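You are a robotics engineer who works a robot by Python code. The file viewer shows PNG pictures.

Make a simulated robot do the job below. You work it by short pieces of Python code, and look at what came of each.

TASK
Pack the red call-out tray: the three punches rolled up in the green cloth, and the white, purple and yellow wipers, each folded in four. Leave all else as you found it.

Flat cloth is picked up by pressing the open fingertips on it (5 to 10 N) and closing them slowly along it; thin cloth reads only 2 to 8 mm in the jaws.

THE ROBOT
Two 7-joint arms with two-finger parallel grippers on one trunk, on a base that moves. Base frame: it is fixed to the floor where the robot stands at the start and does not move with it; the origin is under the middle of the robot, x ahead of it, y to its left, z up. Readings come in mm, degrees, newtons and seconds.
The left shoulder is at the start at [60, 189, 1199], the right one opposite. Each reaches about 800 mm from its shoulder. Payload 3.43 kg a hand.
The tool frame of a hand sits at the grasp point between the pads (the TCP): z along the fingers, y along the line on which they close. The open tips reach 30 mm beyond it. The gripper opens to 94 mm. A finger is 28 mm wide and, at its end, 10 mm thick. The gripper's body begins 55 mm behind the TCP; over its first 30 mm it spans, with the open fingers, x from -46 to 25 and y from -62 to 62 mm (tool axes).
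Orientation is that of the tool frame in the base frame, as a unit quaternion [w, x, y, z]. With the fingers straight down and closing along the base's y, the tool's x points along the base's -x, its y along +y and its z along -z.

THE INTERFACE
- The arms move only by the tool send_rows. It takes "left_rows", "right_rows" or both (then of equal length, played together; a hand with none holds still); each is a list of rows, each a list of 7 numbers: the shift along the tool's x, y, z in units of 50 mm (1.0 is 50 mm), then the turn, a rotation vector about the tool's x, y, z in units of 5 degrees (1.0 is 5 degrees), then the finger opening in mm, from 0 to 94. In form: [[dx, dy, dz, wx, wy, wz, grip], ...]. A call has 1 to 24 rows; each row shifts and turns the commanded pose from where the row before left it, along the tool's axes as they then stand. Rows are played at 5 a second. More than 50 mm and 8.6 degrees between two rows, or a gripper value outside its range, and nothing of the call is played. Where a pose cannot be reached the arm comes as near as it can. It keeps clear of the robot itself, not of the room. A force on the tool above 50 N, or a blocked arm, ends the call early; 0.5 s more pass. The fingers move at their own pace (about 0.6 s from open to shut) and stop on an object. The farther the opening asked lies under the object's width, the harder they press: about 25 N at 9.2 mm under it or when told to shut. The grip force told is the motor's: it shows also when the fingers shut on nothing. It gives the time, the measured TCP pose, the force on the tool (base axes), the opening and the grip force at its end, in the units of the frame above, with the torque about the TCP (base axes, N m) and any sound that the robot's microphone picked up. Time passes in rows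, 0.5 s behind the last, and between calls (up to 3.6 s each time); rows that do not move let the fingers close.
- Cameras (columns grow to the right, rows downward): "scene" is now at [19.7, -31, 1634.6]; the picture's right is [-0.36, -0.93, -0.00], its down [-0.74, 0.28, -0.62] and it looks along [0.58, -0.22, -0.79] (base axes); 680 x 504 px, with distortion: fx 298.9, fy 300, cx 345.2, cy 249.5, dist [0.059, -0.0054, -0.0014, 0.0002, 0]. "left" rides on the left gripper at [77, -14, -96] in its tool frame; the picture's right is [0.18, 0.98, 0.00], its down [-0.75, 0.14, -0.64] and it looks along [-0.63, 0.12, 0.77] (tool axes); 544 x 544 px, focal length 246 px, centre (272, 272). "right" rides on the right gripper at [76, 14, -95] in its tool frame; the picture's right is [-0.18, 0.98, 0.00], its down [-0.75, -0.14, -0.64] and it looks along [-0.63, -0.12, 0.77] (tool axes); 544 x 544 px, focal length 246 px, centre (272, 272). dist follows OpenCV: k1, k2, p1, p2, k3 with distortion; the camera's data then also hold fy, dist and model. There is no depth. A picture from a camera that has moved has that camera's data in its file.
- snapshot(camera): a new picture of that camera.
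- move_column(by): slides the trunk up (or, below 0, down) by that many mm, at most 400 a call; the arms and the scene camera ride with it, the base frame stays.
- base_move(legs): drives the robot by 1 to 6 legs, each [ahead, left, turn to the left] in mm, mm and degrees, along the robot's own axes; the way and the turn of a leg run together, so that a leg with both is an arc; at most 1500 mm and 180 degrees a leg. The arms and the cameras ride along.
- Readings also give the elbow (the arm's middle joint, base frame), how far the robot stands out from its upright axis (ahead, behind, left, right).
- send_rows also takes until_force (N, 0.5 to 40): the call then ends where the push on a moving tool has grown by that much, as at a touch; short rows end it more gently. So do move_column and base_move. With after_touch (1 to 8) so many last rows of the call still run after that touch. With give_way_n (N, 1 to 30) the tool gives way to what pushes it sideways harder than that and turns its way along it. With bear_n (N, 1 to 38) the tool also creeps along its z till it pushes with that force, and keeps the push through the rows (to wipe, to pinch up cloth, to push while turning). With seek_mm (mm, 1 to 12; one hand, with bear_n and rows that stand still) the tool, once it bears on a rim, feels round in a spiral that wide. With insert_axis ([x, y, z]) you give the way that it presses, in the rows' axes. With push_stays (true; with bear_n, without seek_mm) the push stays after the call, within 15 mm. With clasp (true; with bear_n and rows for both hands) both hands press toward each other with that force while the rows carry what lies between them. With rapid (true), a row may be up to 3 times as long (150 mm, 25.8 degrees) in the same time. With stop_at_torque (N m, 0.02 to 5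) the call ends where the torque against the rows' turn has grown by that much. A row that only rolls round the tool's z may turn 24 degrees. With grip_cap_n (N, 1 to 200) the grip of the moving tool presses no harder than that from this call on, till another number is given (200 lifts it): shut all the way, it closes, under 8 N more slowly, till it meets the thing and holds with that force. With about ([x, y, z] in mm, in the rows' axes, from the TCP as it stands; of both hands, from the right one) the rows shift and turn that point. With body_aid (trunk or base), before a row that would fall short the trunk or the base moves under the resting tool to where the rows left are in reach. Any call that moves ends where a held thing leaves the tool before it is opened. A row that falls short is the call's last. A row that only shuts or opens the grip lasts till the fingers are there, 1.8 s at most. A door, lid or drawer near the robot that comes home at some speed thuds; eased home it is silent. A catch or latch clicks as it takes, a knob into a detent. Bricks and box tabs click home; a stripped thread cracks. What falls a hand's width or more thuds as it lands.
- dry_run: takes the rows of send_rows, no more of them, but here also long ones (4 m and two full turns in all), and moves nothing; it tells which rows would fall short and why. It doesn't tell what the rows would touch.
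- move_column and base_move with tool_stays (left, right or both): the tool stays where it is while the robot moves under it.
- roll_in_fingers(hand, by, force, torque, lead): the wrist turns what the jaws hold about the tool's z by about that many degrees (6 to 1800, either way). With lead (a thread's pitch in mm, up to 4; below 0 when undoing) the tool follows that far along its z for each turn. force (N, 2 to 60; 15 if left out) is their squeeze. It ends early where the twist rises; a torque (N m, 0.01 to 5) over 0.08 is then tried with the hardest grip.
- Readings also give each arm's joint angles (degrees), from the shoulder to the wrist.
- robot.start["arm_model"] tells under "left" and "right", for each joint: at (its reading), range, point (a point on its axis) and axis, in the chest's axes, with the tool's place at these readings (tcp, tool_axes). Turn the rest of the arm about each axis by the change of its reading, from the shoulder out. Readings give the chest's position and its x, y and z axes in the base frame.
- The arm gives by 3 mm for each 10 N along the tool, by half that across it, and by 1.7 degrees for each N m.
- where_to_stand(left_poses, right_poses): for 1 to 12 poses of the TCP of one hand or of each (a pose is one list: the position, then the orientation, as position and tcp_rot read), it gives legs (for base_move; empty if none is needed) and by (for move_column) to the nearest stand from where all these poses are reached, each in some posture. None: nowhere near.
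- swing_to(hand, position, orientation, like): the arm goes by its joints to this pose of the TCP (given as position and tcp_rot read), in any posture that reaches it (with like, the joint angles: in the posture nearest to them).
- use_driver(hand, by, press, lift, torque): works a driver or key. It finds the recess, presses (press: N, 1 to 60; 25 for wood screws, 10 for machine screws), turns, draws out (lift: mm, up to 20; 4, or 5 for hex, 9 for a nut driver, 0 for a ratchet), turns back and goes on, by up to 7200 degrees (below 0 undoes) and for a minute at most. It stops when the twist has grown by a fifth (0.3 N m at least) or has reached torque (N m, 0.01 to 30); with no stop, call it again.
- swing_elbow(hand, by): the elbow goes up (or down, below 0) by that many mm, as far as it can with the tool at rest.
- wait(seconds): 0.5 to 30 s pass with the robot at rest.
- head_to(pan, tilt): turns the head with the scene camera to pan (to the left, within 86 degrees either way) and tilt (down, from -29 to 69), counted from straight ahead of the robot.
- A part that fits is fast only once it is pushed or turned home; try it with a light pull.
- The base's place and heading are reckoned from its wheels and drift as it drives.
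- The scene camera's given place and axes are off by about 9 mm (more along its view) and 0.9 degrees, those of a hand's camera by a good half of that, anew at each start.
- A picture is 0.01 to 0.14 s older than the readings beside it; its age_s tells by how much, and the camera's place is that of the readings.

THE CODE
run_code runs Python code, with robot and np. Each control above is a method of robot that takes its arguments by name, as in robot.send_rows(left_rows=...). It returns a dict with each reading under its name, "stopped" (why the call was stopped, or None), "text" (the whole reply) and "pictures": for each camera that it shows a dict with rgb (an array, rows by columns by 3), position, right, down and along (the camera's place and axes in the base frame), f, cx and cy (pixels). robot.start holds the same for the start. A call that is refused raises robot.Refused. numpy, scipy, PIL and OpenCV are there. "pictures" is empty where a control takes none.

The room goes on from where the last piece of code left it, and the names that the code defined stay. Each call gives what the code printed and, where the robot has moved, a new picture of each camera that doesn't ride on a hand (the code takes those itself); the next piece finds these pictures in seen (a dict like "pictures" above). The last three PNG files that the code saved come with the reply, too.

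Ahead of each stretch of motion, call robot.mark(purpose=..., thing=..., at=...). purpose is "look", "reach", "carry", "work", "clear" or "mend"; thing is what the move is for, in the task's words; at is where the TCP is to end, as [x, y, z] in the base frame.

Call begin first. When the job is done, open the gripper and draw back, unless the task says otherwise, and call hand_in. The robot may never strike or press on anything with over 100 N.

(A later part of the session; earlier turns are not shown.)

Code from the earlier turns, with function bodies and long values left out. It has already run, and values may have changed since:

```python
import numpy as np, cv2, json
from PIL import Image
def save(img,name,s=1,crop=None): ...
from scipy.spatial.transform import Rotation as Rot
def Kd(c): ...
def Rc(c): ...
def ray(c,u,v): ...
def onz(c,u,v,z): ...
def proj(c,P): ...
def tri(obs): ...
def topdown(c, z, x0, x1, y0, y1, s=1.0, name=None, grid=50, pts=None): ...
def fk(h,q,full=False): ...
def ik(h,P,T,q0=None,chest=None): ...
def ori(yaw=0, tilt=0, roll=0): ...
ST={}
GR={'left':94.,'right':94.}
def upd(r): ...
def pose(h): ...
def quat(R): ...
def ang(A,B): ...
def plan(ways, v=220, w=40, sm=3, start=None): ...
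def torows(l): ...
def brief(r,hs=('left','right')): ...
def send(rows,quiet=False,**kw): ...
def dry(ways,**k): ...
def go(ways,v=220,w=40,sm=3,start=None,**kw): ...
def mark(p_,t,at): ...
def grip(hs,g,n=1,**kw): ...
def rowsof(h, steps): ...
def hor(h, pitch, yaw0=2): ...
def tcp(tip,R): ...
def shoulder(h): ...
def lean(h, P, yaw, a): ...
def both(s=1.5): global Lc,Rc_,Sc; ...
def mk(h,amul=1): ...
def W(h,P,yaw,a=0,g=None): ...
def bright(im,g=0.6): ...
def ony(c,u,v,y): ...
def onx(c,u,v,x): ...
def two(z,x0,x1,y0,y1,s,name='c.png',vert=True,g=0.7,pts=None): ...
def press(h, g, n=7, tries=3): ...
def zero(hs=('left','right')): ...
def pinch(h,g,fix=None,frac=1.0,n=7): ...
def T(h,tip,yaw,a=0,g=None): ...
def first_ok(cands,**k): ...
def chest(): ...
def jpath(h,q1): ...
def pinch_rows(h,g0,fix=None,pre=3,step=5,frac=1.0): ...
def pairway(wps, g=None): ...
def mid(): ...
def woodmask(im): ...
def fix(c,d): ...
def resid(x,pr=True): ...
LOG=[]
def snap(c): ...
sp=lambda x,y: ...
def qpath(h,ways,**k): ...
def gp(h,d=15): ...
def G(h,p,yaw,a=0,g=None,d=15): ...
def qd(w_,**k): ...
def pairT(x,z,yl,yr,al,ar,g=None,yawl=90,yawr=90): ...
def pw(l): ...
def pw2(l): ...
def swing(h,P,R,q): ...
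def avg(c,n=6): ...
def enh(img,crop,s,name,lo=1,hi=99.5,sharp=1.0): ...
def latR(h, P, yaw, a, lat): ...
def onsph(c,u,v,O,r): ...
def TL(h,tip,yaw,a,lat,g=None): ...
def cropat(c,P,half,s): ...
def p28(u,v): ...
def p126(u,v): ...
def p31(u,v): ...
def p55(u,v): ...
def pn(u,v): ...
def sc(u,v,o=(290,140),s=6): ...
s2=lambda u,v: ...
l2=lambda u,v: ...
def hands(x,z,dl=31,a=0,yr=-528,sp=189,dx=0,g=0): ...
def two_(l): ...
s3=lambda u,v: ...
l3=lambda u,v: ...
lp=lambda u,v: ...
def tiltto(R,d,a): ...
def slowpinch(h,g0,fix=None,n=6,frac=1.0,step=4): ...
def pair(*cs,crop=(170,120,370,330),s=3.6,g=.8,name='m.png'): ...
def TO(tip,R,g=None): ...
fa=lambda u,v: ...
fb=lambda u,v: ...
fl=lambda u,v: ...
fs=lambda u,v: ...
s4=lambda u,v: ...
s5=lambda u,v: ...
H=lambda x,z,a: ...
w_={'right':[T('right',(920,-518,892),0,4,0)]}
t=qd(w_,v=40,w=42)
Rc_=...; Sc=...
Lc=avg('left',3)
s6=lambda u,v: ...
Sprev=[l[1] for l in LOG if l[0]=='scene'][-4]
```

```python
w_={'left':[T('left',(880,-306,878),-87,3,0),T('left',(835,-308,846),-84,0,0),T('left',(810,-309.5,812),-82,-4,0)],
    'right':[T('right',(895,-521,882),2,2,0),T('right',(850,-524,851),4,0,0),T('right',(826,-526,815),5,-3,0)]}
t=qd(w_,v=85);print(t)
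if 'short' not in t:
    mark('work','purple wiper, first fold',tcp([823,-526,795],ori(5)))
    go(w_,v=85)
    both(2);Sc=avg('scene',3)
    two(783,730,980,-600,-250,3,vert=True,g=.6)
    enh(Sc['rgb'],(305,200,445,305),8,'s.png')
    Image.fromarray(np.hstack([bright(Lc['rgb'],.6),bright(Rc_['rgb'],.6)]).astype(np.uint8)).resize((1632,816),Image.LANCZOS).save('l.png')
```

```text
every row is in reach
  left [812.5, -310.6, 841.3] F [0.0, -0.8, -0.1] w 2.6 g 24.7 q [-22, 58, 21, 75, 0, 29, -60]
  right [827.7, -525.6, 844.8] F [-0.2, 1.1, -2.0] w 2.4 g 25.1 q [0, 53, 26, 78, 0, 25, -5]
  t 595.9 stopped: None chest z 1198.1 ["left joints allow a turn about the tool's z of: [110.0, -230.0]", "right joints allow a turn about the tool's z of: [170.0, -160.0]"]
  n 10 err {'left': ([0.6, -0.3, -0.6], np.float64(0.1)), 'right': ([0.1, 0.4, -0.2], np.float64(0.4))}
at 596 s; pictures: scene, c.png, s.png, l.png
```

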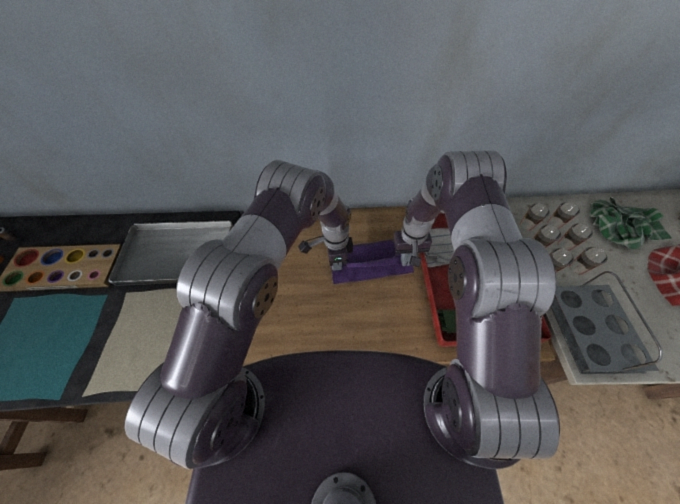

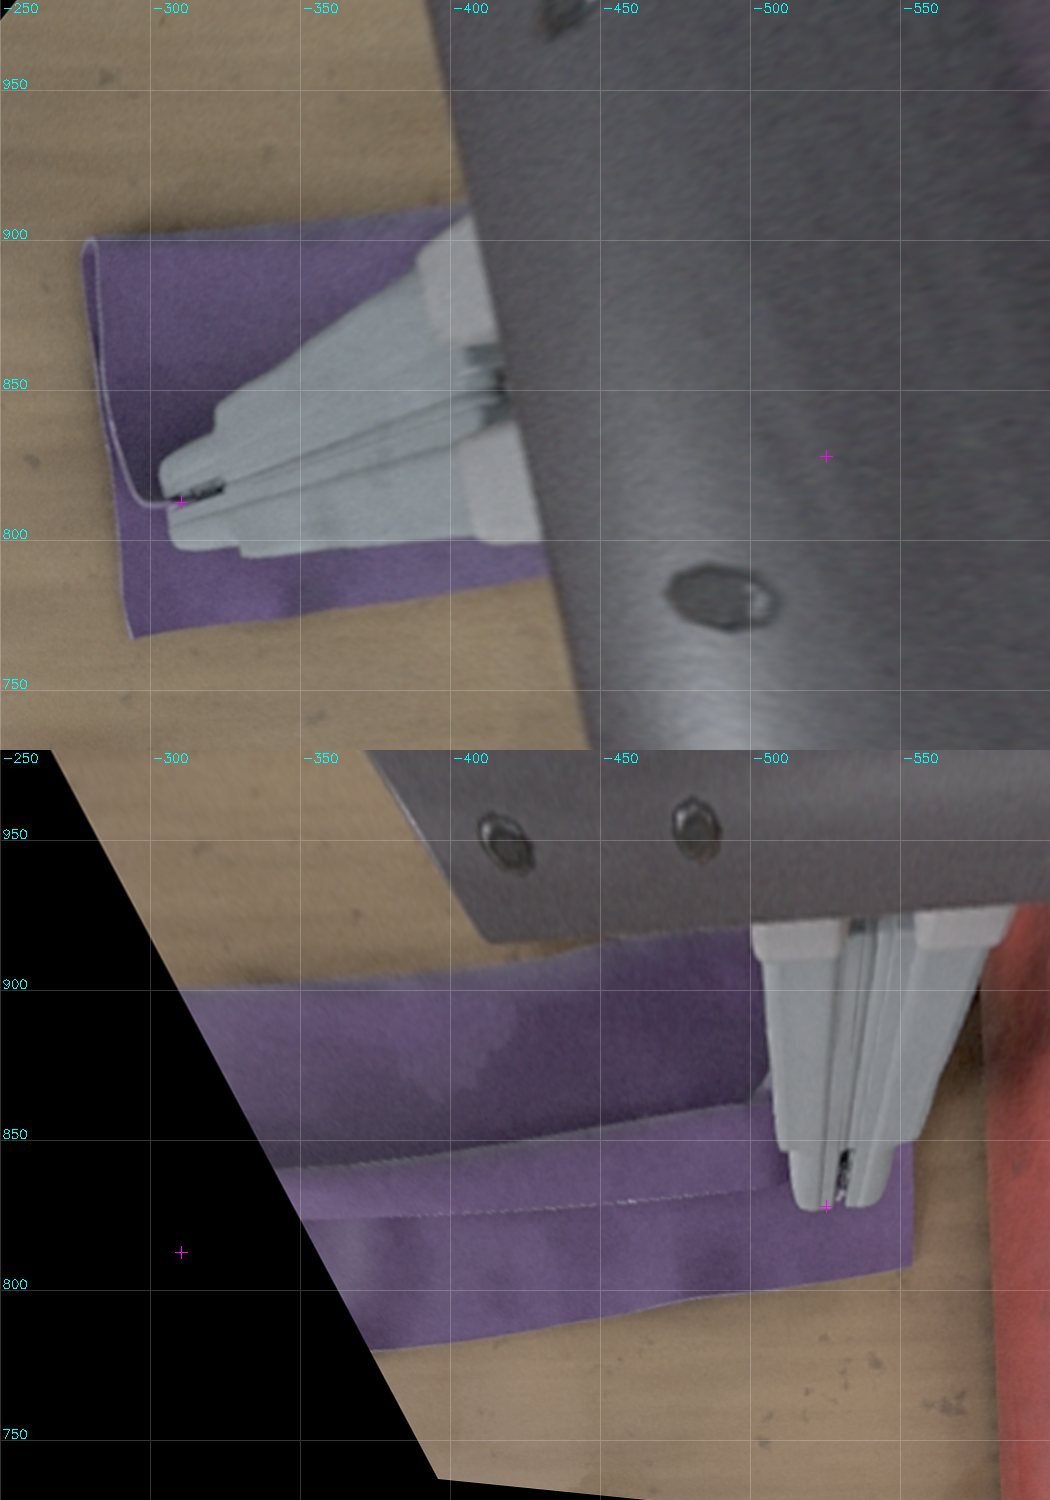

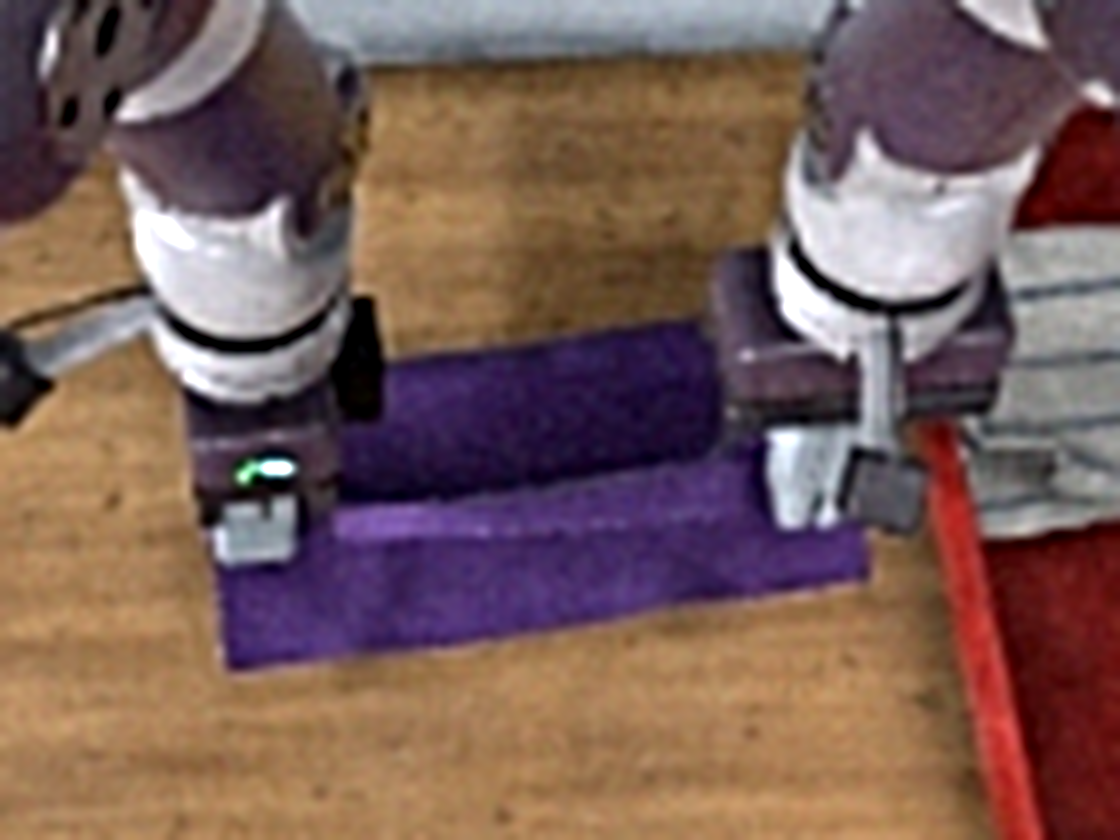

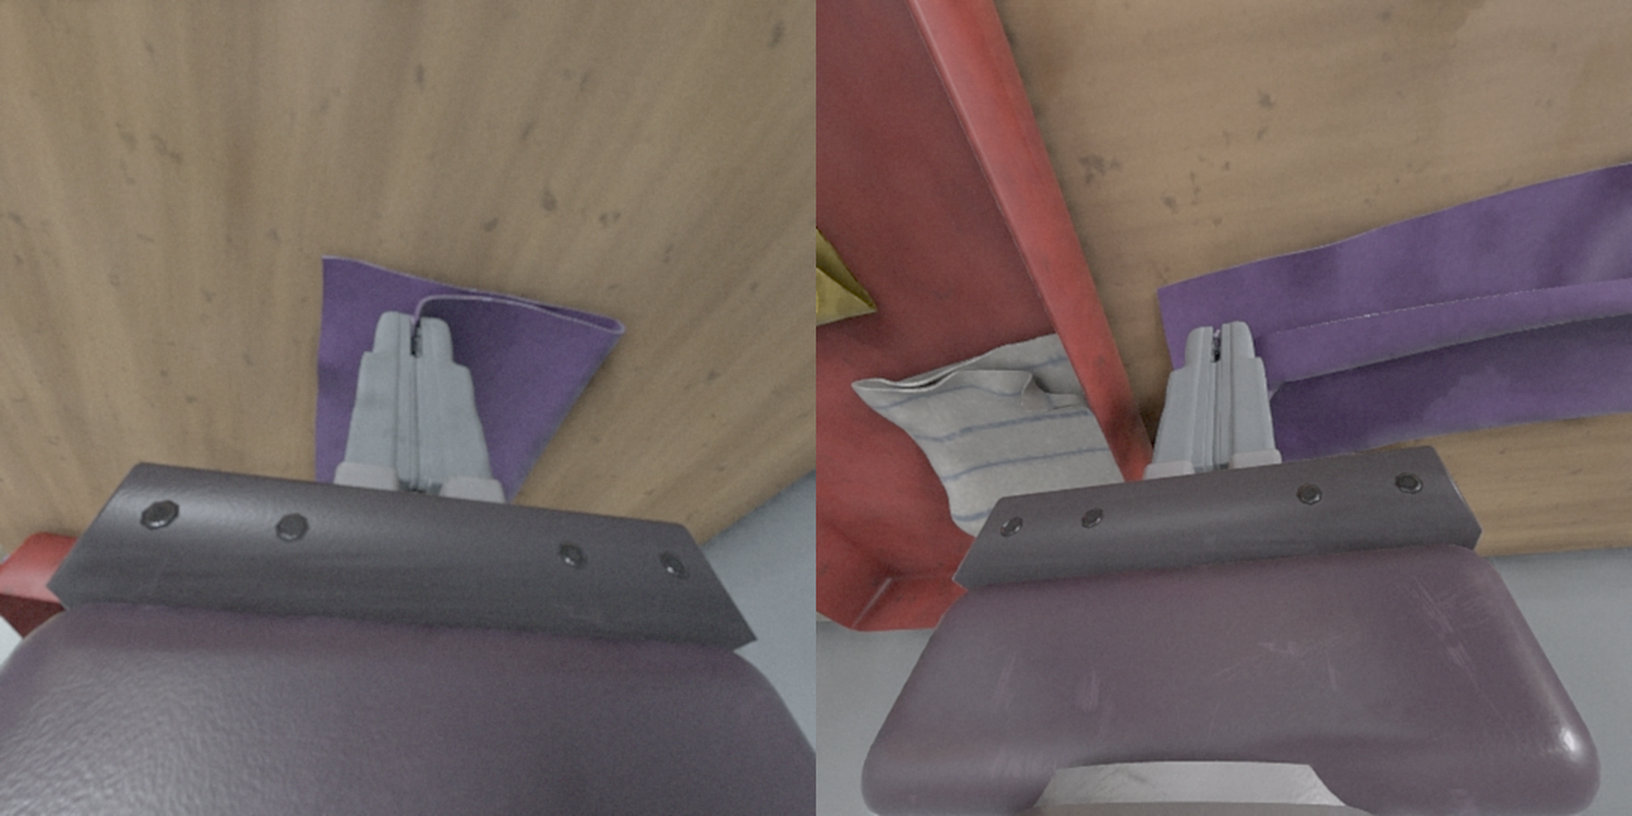

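```python
w_={'left':[T('left',(802,-309.5,802),-82,-5,0)],'right':[T('right',(821,-527,803),5,-3,0)]}
go(w_,v=40)
mark('clear','purple wiper',tcp([820,-528,836],ori(5)))
w_={'left':[T('left',(784,-312,803),-82,-5,40),T('left',(778,-308,845),-82,-5,44)],
    'right':[T('right',(821,-532,803),5,-3,36),T('right',(835,-532,840),5,-2,38)]}
go(w_,v=[45,90])
both(2);Sc=avg('scene',3)
two(783,730,980,-600,-250,3,vert=True,g=.6)
enh(Sc['rgb'],(305,200,445,305),8,'s.png')
Image.fromarray(np.hstack([bright(Lc['rgb'],.6),bright(Rc_['rgb'],.6)]).astype(np.uint8)).resize((1632,816),Image.LANCZOS).save('l.png')
```

```text
left [804.3, -311.0, 832.3] F [0.0, -1.7, 0.0] w 2.6 g 25.1 q [-22, 59, 22, 75, 0, 28, -60]
  right [821.9, -527.0, 833.4] F [-0.2, 1.8, -2.2] w 2.4 g 25.4 q [0, 55, 27, 77, 0, 24, -5]
  t 597.1 stopped: None chest z 1198.1 ["left joints allow a turn about the tool's z of: [110.0, -230.0]", "right joints allow a turn about the tool's z of: [170.0, -160.0]"]
  n 4 err {'left': ([-0.1, -0.5, 0.4], np.float64(0.4)), 'right': ([-0.7, 0.0, 0.4], np.float64(0.1))}
  left [779.7, -309.1, 874.7] F [-0.4, 0.1, 0.3] w 43.6 g 0.1 q [-23, 49, 24, 84, 0, 28, -58]
  right [836.3, -532.4, 869.7] F [0.0, 0.4, -2.1] w 38.9 g 0.1 q [0, 50, 25, 79, 0, 28, -6]
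  t 599.0 stopped: None chest z 1198.1 ["left joints allow a turn about the tool's z of: [110.0, -230.0]", "right joints allow a turn about the tool's z of: [170.0, -160.0]"]
  n 7 err {'left': ([-0.7, -0.1, -0.2], np.float64(0.3)), 'right': ([0.3, -0.4, -0.3], np.float64(0.1))}
at 599 s; pictures: scene, c.png, s.png, l.png
```

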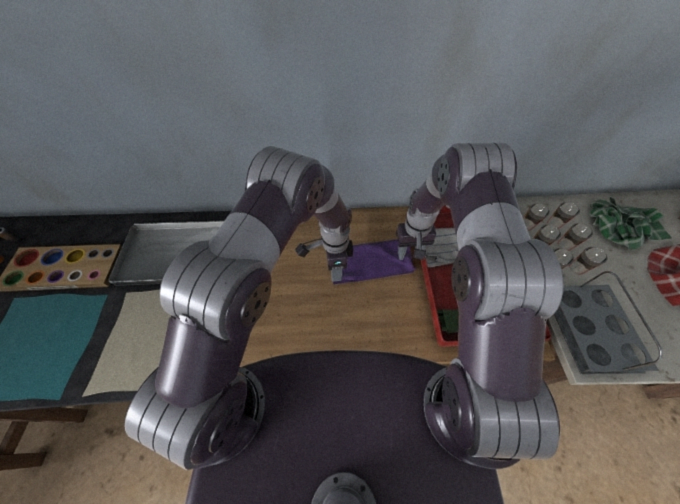

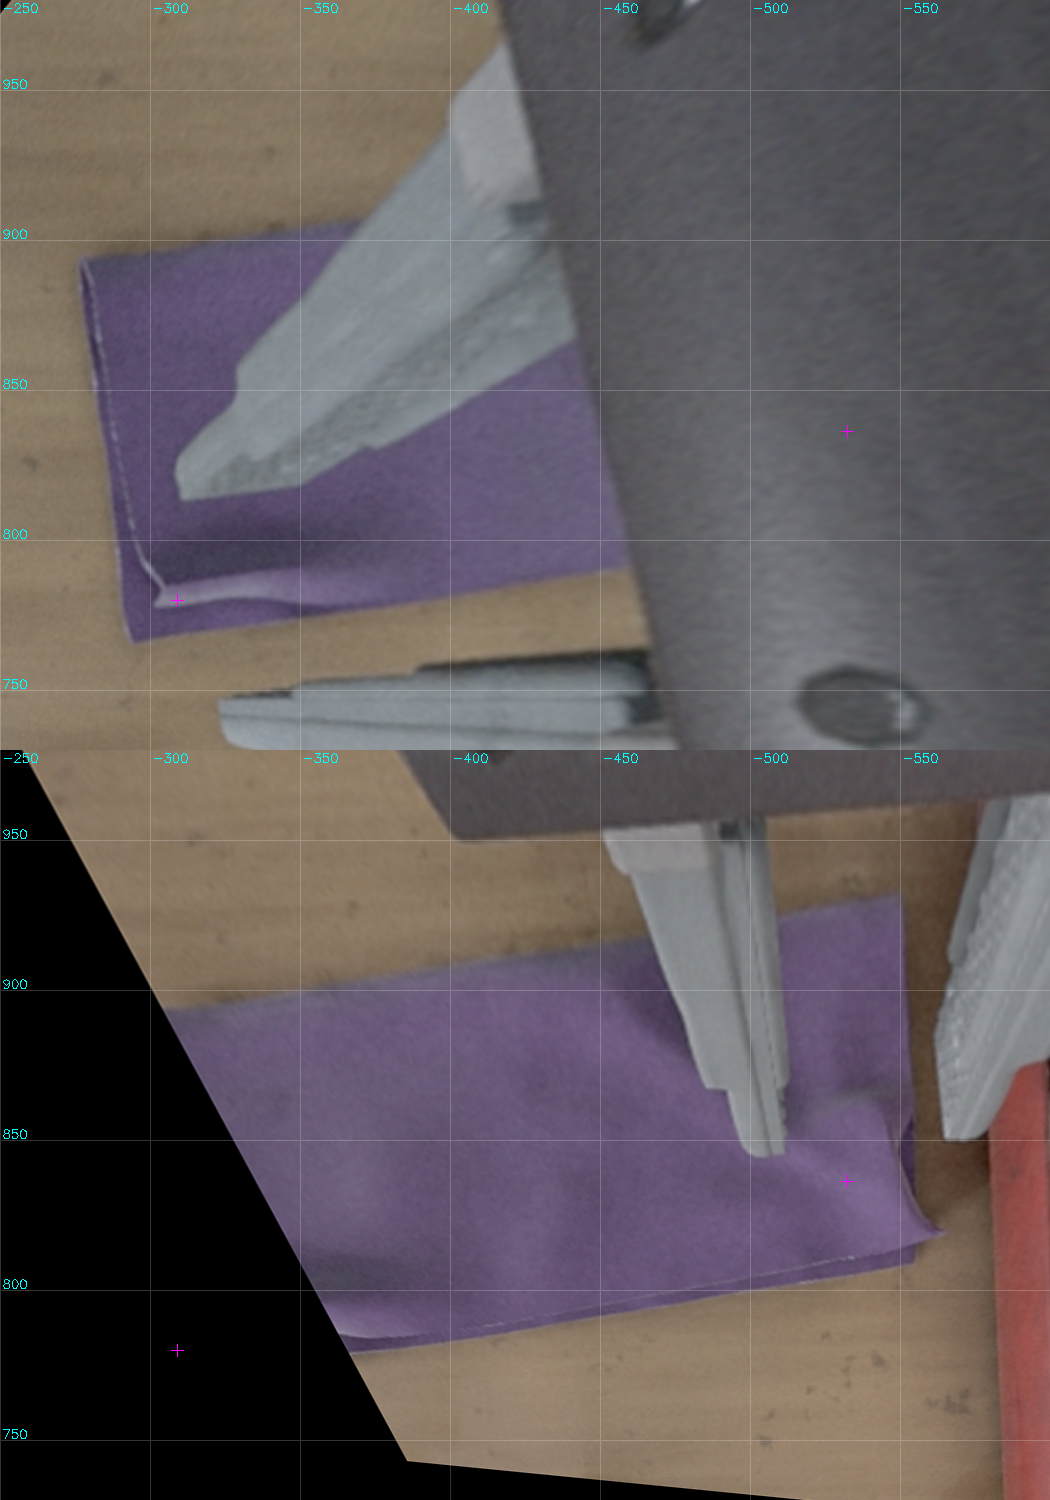

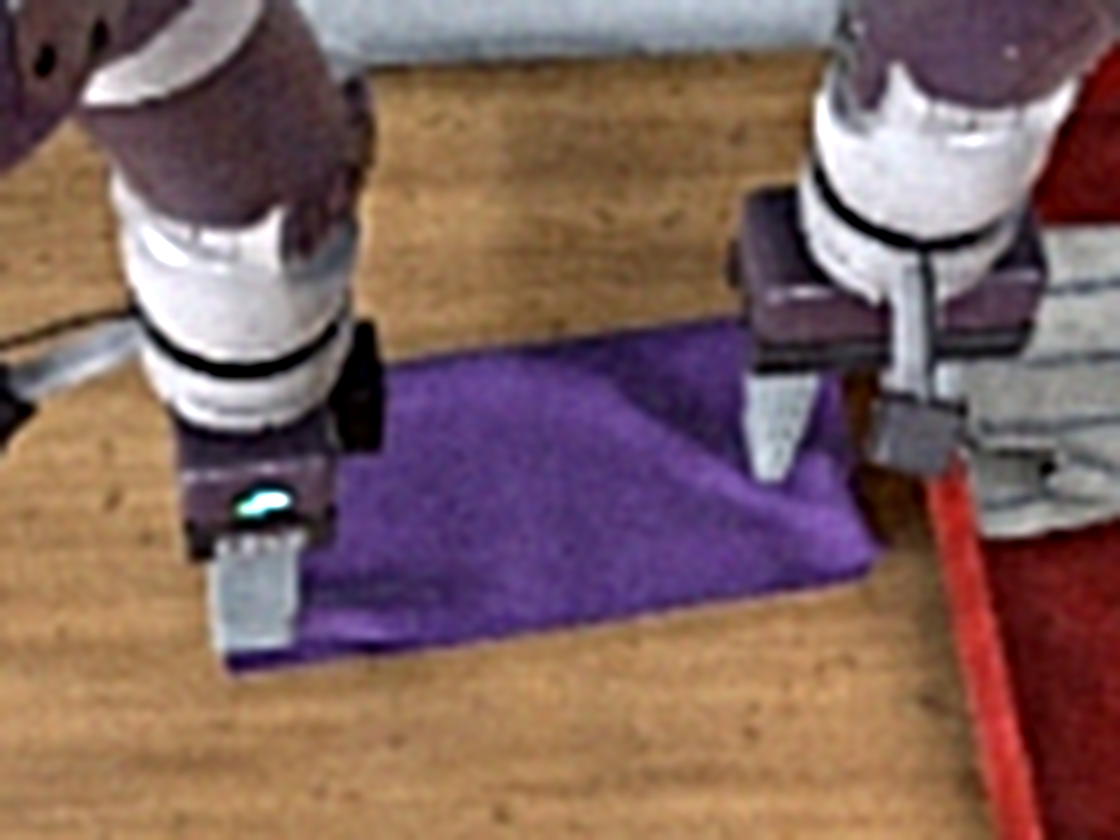

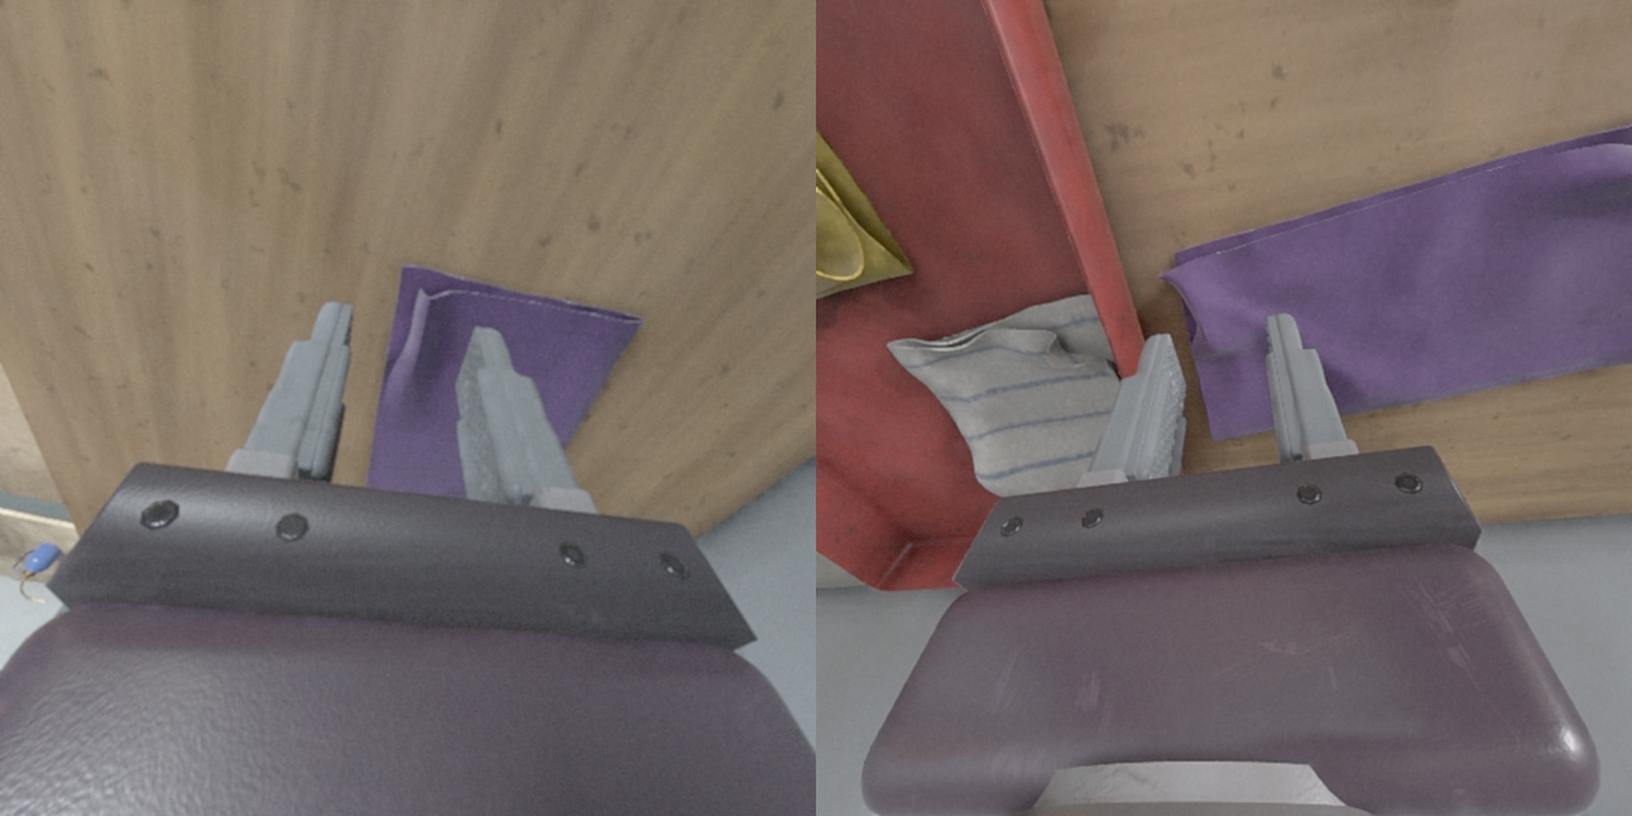

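```python
Rc_=avg('right',4)
enh(bright(Rc_['rgb'],.7),(130,150,330,330),6,'r.png')
P,R=pose('right')
def ontool(c,u,v,xt=14):
    o=np.array(c['position']);d=onz(c,u,v,700)-o
    ol=R.T@(o-P);dl=R.T@d;return ol+dl*(xt-ol[0])/dl[0]
print(P,ST['right_gripper_width'])
```

```text
[ 836.3 -532.4  869.7] 38.9
at 599 s; pictures: r.png
```

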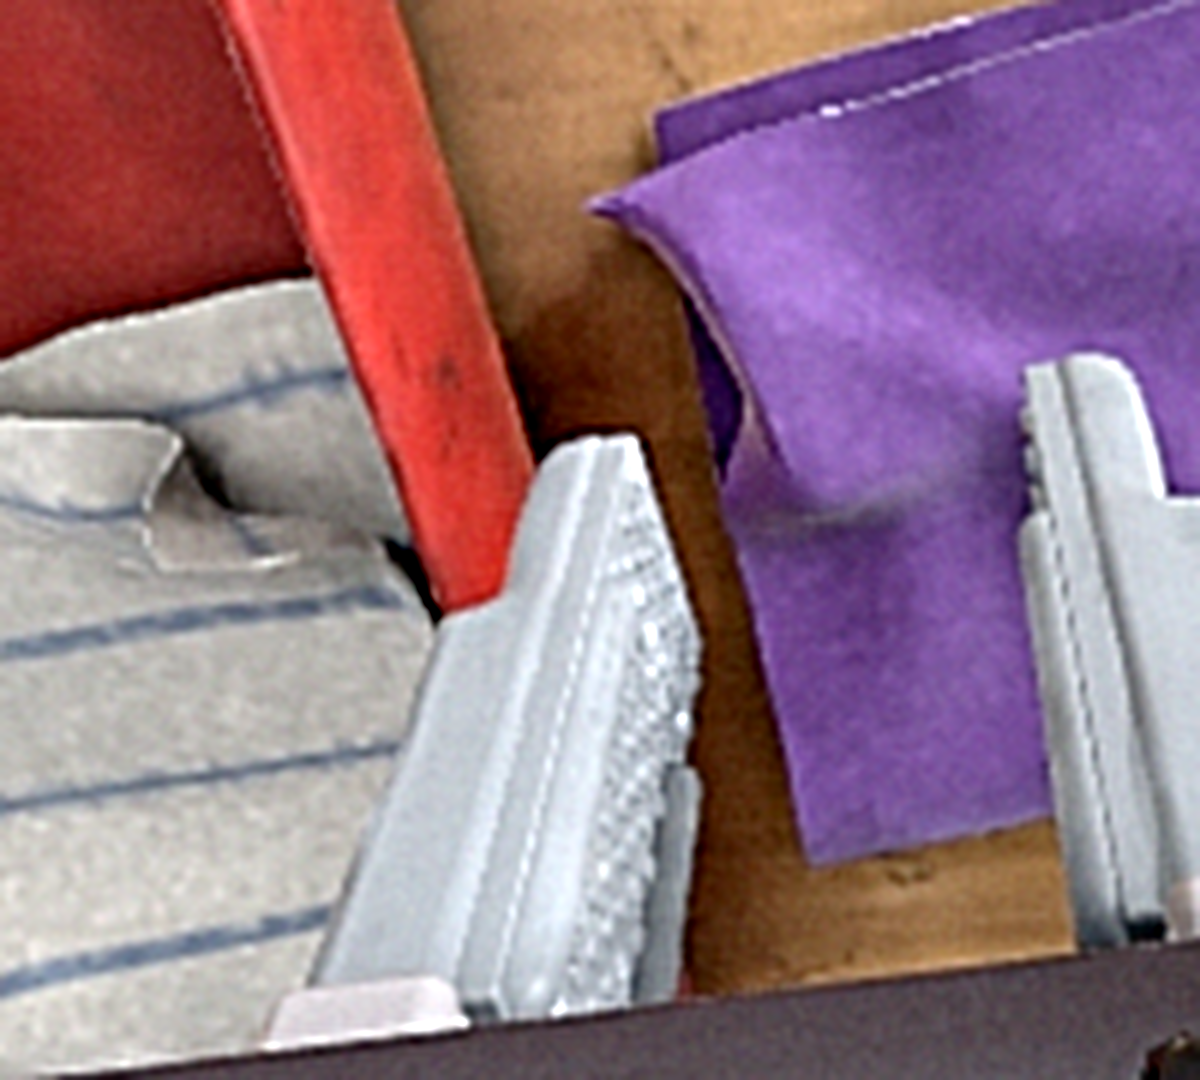

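```python
f=lambda u,v:(Rc_,130+u/6,150+v/6)
for uv in [(636,436),(545,455),(503,595),(443,617),(380,790),(312,980),(270,1040)]: print(uv,ontool(*f(*uv)).round(1))
print('wall foot',[onz(*f(u,v),779).round(1).tolist() for u,v in [(398,10),(480,290),(535,460)]])
print('rim',[onz(*f(u,v),821).round(1).tolist() for u,v in [(222,10),(318,270),(435,600)]])
print('edge',[onz(*f(u,v),781).round(1).tolist() for u,v in [(655,112),(720,480),(810,865)]])
```

```text
(636, 436) [ 14.  -18.6  29.2]
(545, 455) [ 14.  -27.4  28.5]
(503, 595) [ 14.  -27.1   5.3]
(443, 617) [ 14.  -31.9   3.4]
(380, 790) [ 14.  -31.8 -17.6]
(312, 980) [ 14.  -31.7 -35. ]
(270, 1040) [ 14.  -33.  -39.5]
wall foot [[796.1, -582.9, 779.0], [830.1, -581.8, 779.0], [855.1, -580.3, 779.0]]
rim [[787.0, -586.1, 821.0], [811.3, -585.0, 821.0], [851.2, -583.9, 821.0]]
edge [[809.8, -554.7, 781.0], [859.7, -554.4, 781.0], [934.4, -550.1, 781.0]]
at 599 s; pictures: none, as the robot has not moved
```

```python
R=ori(4,0,2.8)
w_={'right':[TO((861,-536.5,822),R,40),TO((863,-537,787),R,40)],'left':[T('left',(760,-280,900),-80,-3,60),T('left',(720,-190,980),-70,0,80)]}
t=qd(w_,v=[160,170]);print(t)
if 'short' not in t:
    mark('reach','purple wiper, right end of the strip',tcp([862,-519,782],R))
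    go(w_,v=[160,170])
    zero(['right']);press('right',40,6);print(ST['right_torque'])
    a=snap('right')
    fx=R[:,1].copy();fx[2]=0
    slowpinch('right',40,fx,6)
    b=snap('right')
    pair(a,b,g=.6)
```

```text
every row is in reach
  right [863.4, -538.0, 816.8] F [-0.2, 0.5, -2.3] w 38.9 g 0.1 q [2, 63, 23, 67, 6, 27, -12]
  left [720.3, -189.3, 1009.9] F [-0.1, 0.0, 0.1] w 78.5 g 0.0 q [-7, 14, 27, 115, 0, 24, -63]
  t 600.9 stopped: None chest z 1198.3 ["left joints allow a turn about the tool's z of: [110.0, -230.0]", "right joints allow a turn about the tool's z of: [180.0, -160.0]"]
  n 8 err {'right': ([0.3, 0.5, -0.2], np.float64(0.2)), 'left': ([0.3, 0.7, -0.1], np.float64(0.4))}
  right [863.2, -537.2, 811.4] F [-0.8, -0.2, 3.6] w 38.7 g 0.1 q [2, 64, 23, 66, 5, 27, -11]
  t 601.8 stopped: None chest z 1198.4 ["right joints allow a turn about the tool's z of: [180.0, -160.0]"]
[-0.12, 0.08, -0.03]
  right [863.4, -520.6, 811.6] F [-0.2, -2.4, 7.4] w 9.2 g 14.0 q [0, 63, 23, 67, 6, 26, -10]
  t 604.1 stopped: None chest z 1198.3 ["right joints allow a turn about the tool's z of: [180.0, -160.0]"]
at 604 s; pictures: scene, m.png
```

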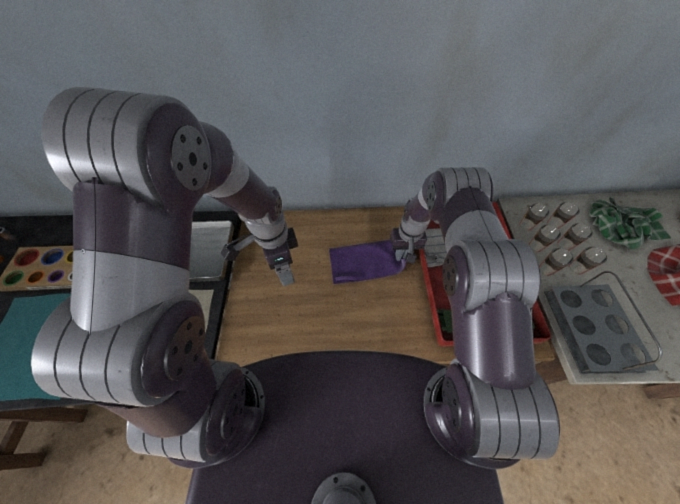

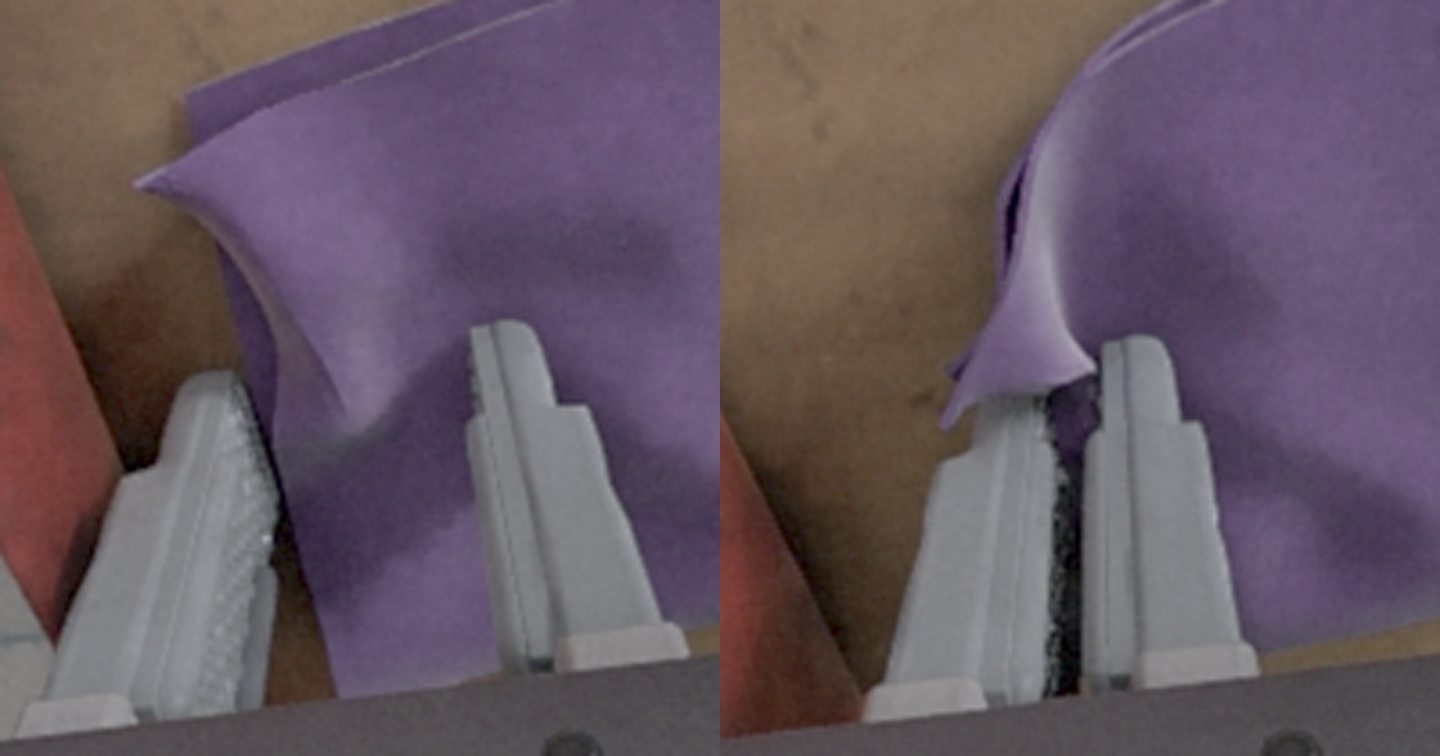

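```python
GR['right']=0
def RX(yaw,ax,ay=0):  # fingers point to +x by ax and to +y by ay
    return Rot.from_euler('x',ay,degrees=True).as_matrix()@Rot.from_euler('y',-ax,degrees=True).as_matrix()@ori(yaw)
q=np.array(ST['right_joint angles'])
np.set_printoptions(suppress=True)
for tip,R in [((810,-600,1062),RX(40,5)),((765,-780,1060),RX(92,6)),((800,-790,1035),RX(92,8)),((900,-790,1005),RX(92,17)),((1000,-790,935),RX(92,27)),((1010,-790,900),RX(92,27)),((950,-790,862),RX(92,21)),((900,-790,803),RX(92,14))]:
    q,e=ik('right',tcp(tip,R),R,q,chest());print(tip,q,e)
cs=[l[1] for l in LOG if l[0]=='right' and abs(l[1]['position'][1]+865)<30 and l[1]['position'][2]>1000]
print([c['position'].round() for c in cs])
cA,cB=cs[0],cs[-1]
print('glass rim centre',tri([(cA,366/2,555/2),(cB,398/2,558/2)]))
Sx=Sc
topdown(dict(cA,rgb=bright(cA['rgb'],.7)),785,780,1060,-960,-680,3.5,'c.png',grid=50)
Sc=avg('scene',4);topdown(Sc,785,600,1060,-960,-560,2.4,'s.png',grid=50)
```

```text
(810, -600, 1062) [ 11.1  17.8  17.9  98.5   1.5  41.1 -52.2] 0.0
(765, -780, 1060) [  37.6   23.1   16.8   91.1    5.2   44.5 -133.2] 0.0
(800, -790, 1035) [  36.5   30.3   16.4   84.7    7.    42.5 -133.4] 0.0
(900, -790, 1005) [  32.1   44.2   13.5   70.2   14.5   38.5 -134.4] 0.0
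(1000, -790, 935) [  28.7   67.1    8.2   49.1   23.1   33.8 -137.5] 0.0
(1010, -790, 900) [  28.2   75.3    5.8   42.6   22.4   34.3 -136.3] 0.0
(950, -790, 862) [  30.1   68.8   12.6   53.1   21.8   29.  -139.7] 0.0
(900, -790, 803) [  31.4   72.6   14.4   54.3   15.8   27.6 -136.7] 0.0
[array([ 672., -839., 1043.]), array([ 672., -839., 1043.]), array([ 672., -839., 1043.]), array([ 678., -868., 1022.]), array([ 678., -868., 1022.]), array([ 678., -868., 1022.])]
glass rim centre (array([ 811. , -946.6,  865.7]), [0.7, 0.7])
at 604 s; pictures: c.png, s.png
```

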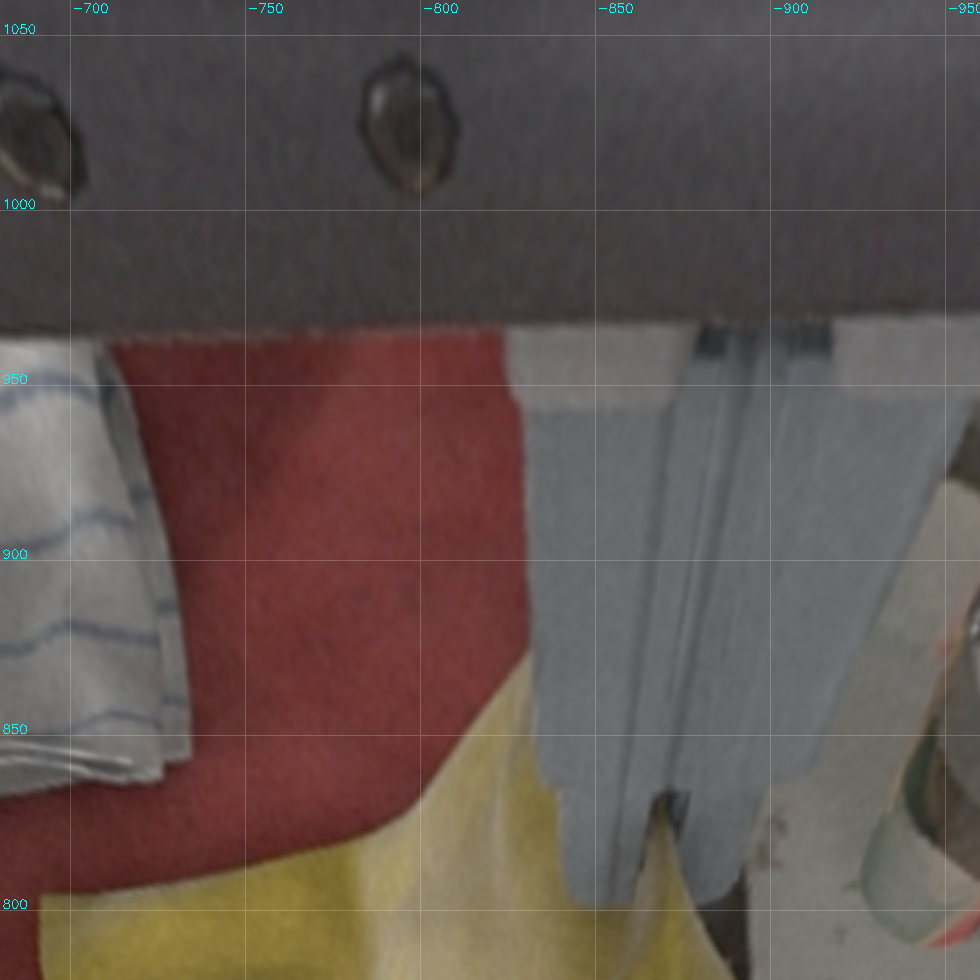

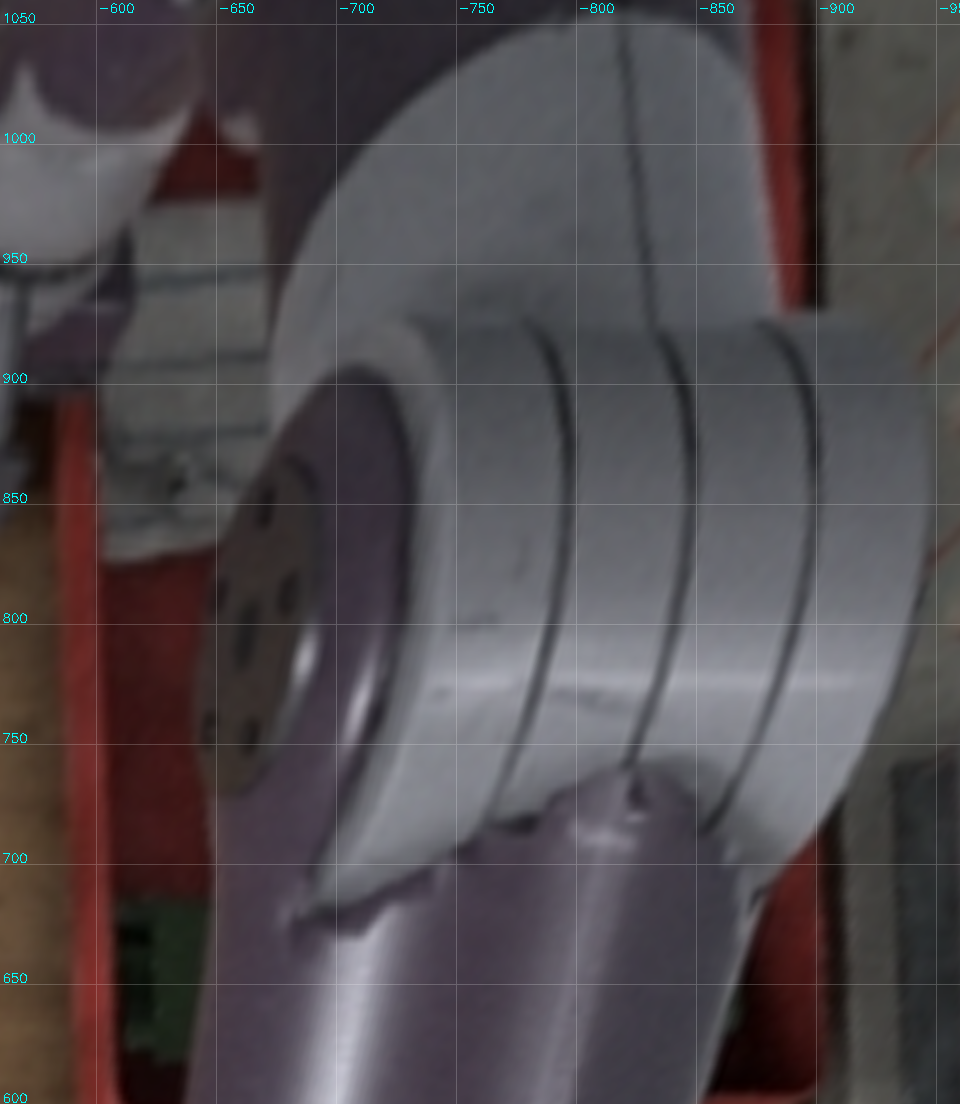

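```python
w_={'right':[TO((861,-515,835),RX(4,0,2),0),TO((848,-495,965),RX(8,3),0),TO((815,-560,1066),RX(25,6),0),TO((775,-720,1066),RX(75,6),0),TO((770,-796,1056),RX(94,7),0)]}
t=qd(w_,v=[90,180,200,190,130],w=42);print(t)
if 'short' not in t:
    mark('carry','purple wiper',w_['right'][-1][0])
    go(w_,v=[90,180,200,190,130],w=42)
```

```text
every row is in reach
  right [766.2, -796.2, 1082.4] F [0.6, 0.1, -0.1] w 3.7 g 25.0 q [38, 24, 19, 87, 6, 45, -137]
  t 608.8 stopped: None chest z 1198.3 ["right joints allow a turn about the tool's z of: [310.0, -30.0]"]
  n 21 err {'right': ([-0.1, -0.2, -3.4], np.float64(0.5))}
at 609 s; pictures: scene
```

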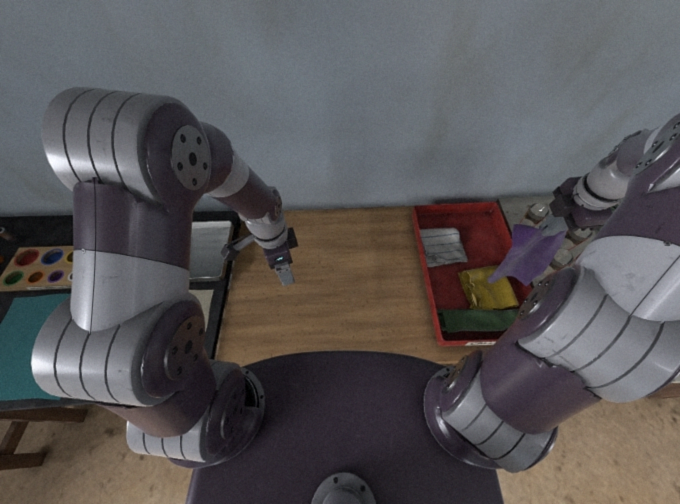

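```python
both(2);Sc=avg('scene',3)
enh(Sc['rgb'],(410,170,640,360),5,'s.png')
save(bright(Rc_['rgb'],.7),'r.png',2);save(bright(Lc['rgb'],.7),'l.png',2)
```

```text
at 610 s; pictures: s.png, r.png, l.png
```

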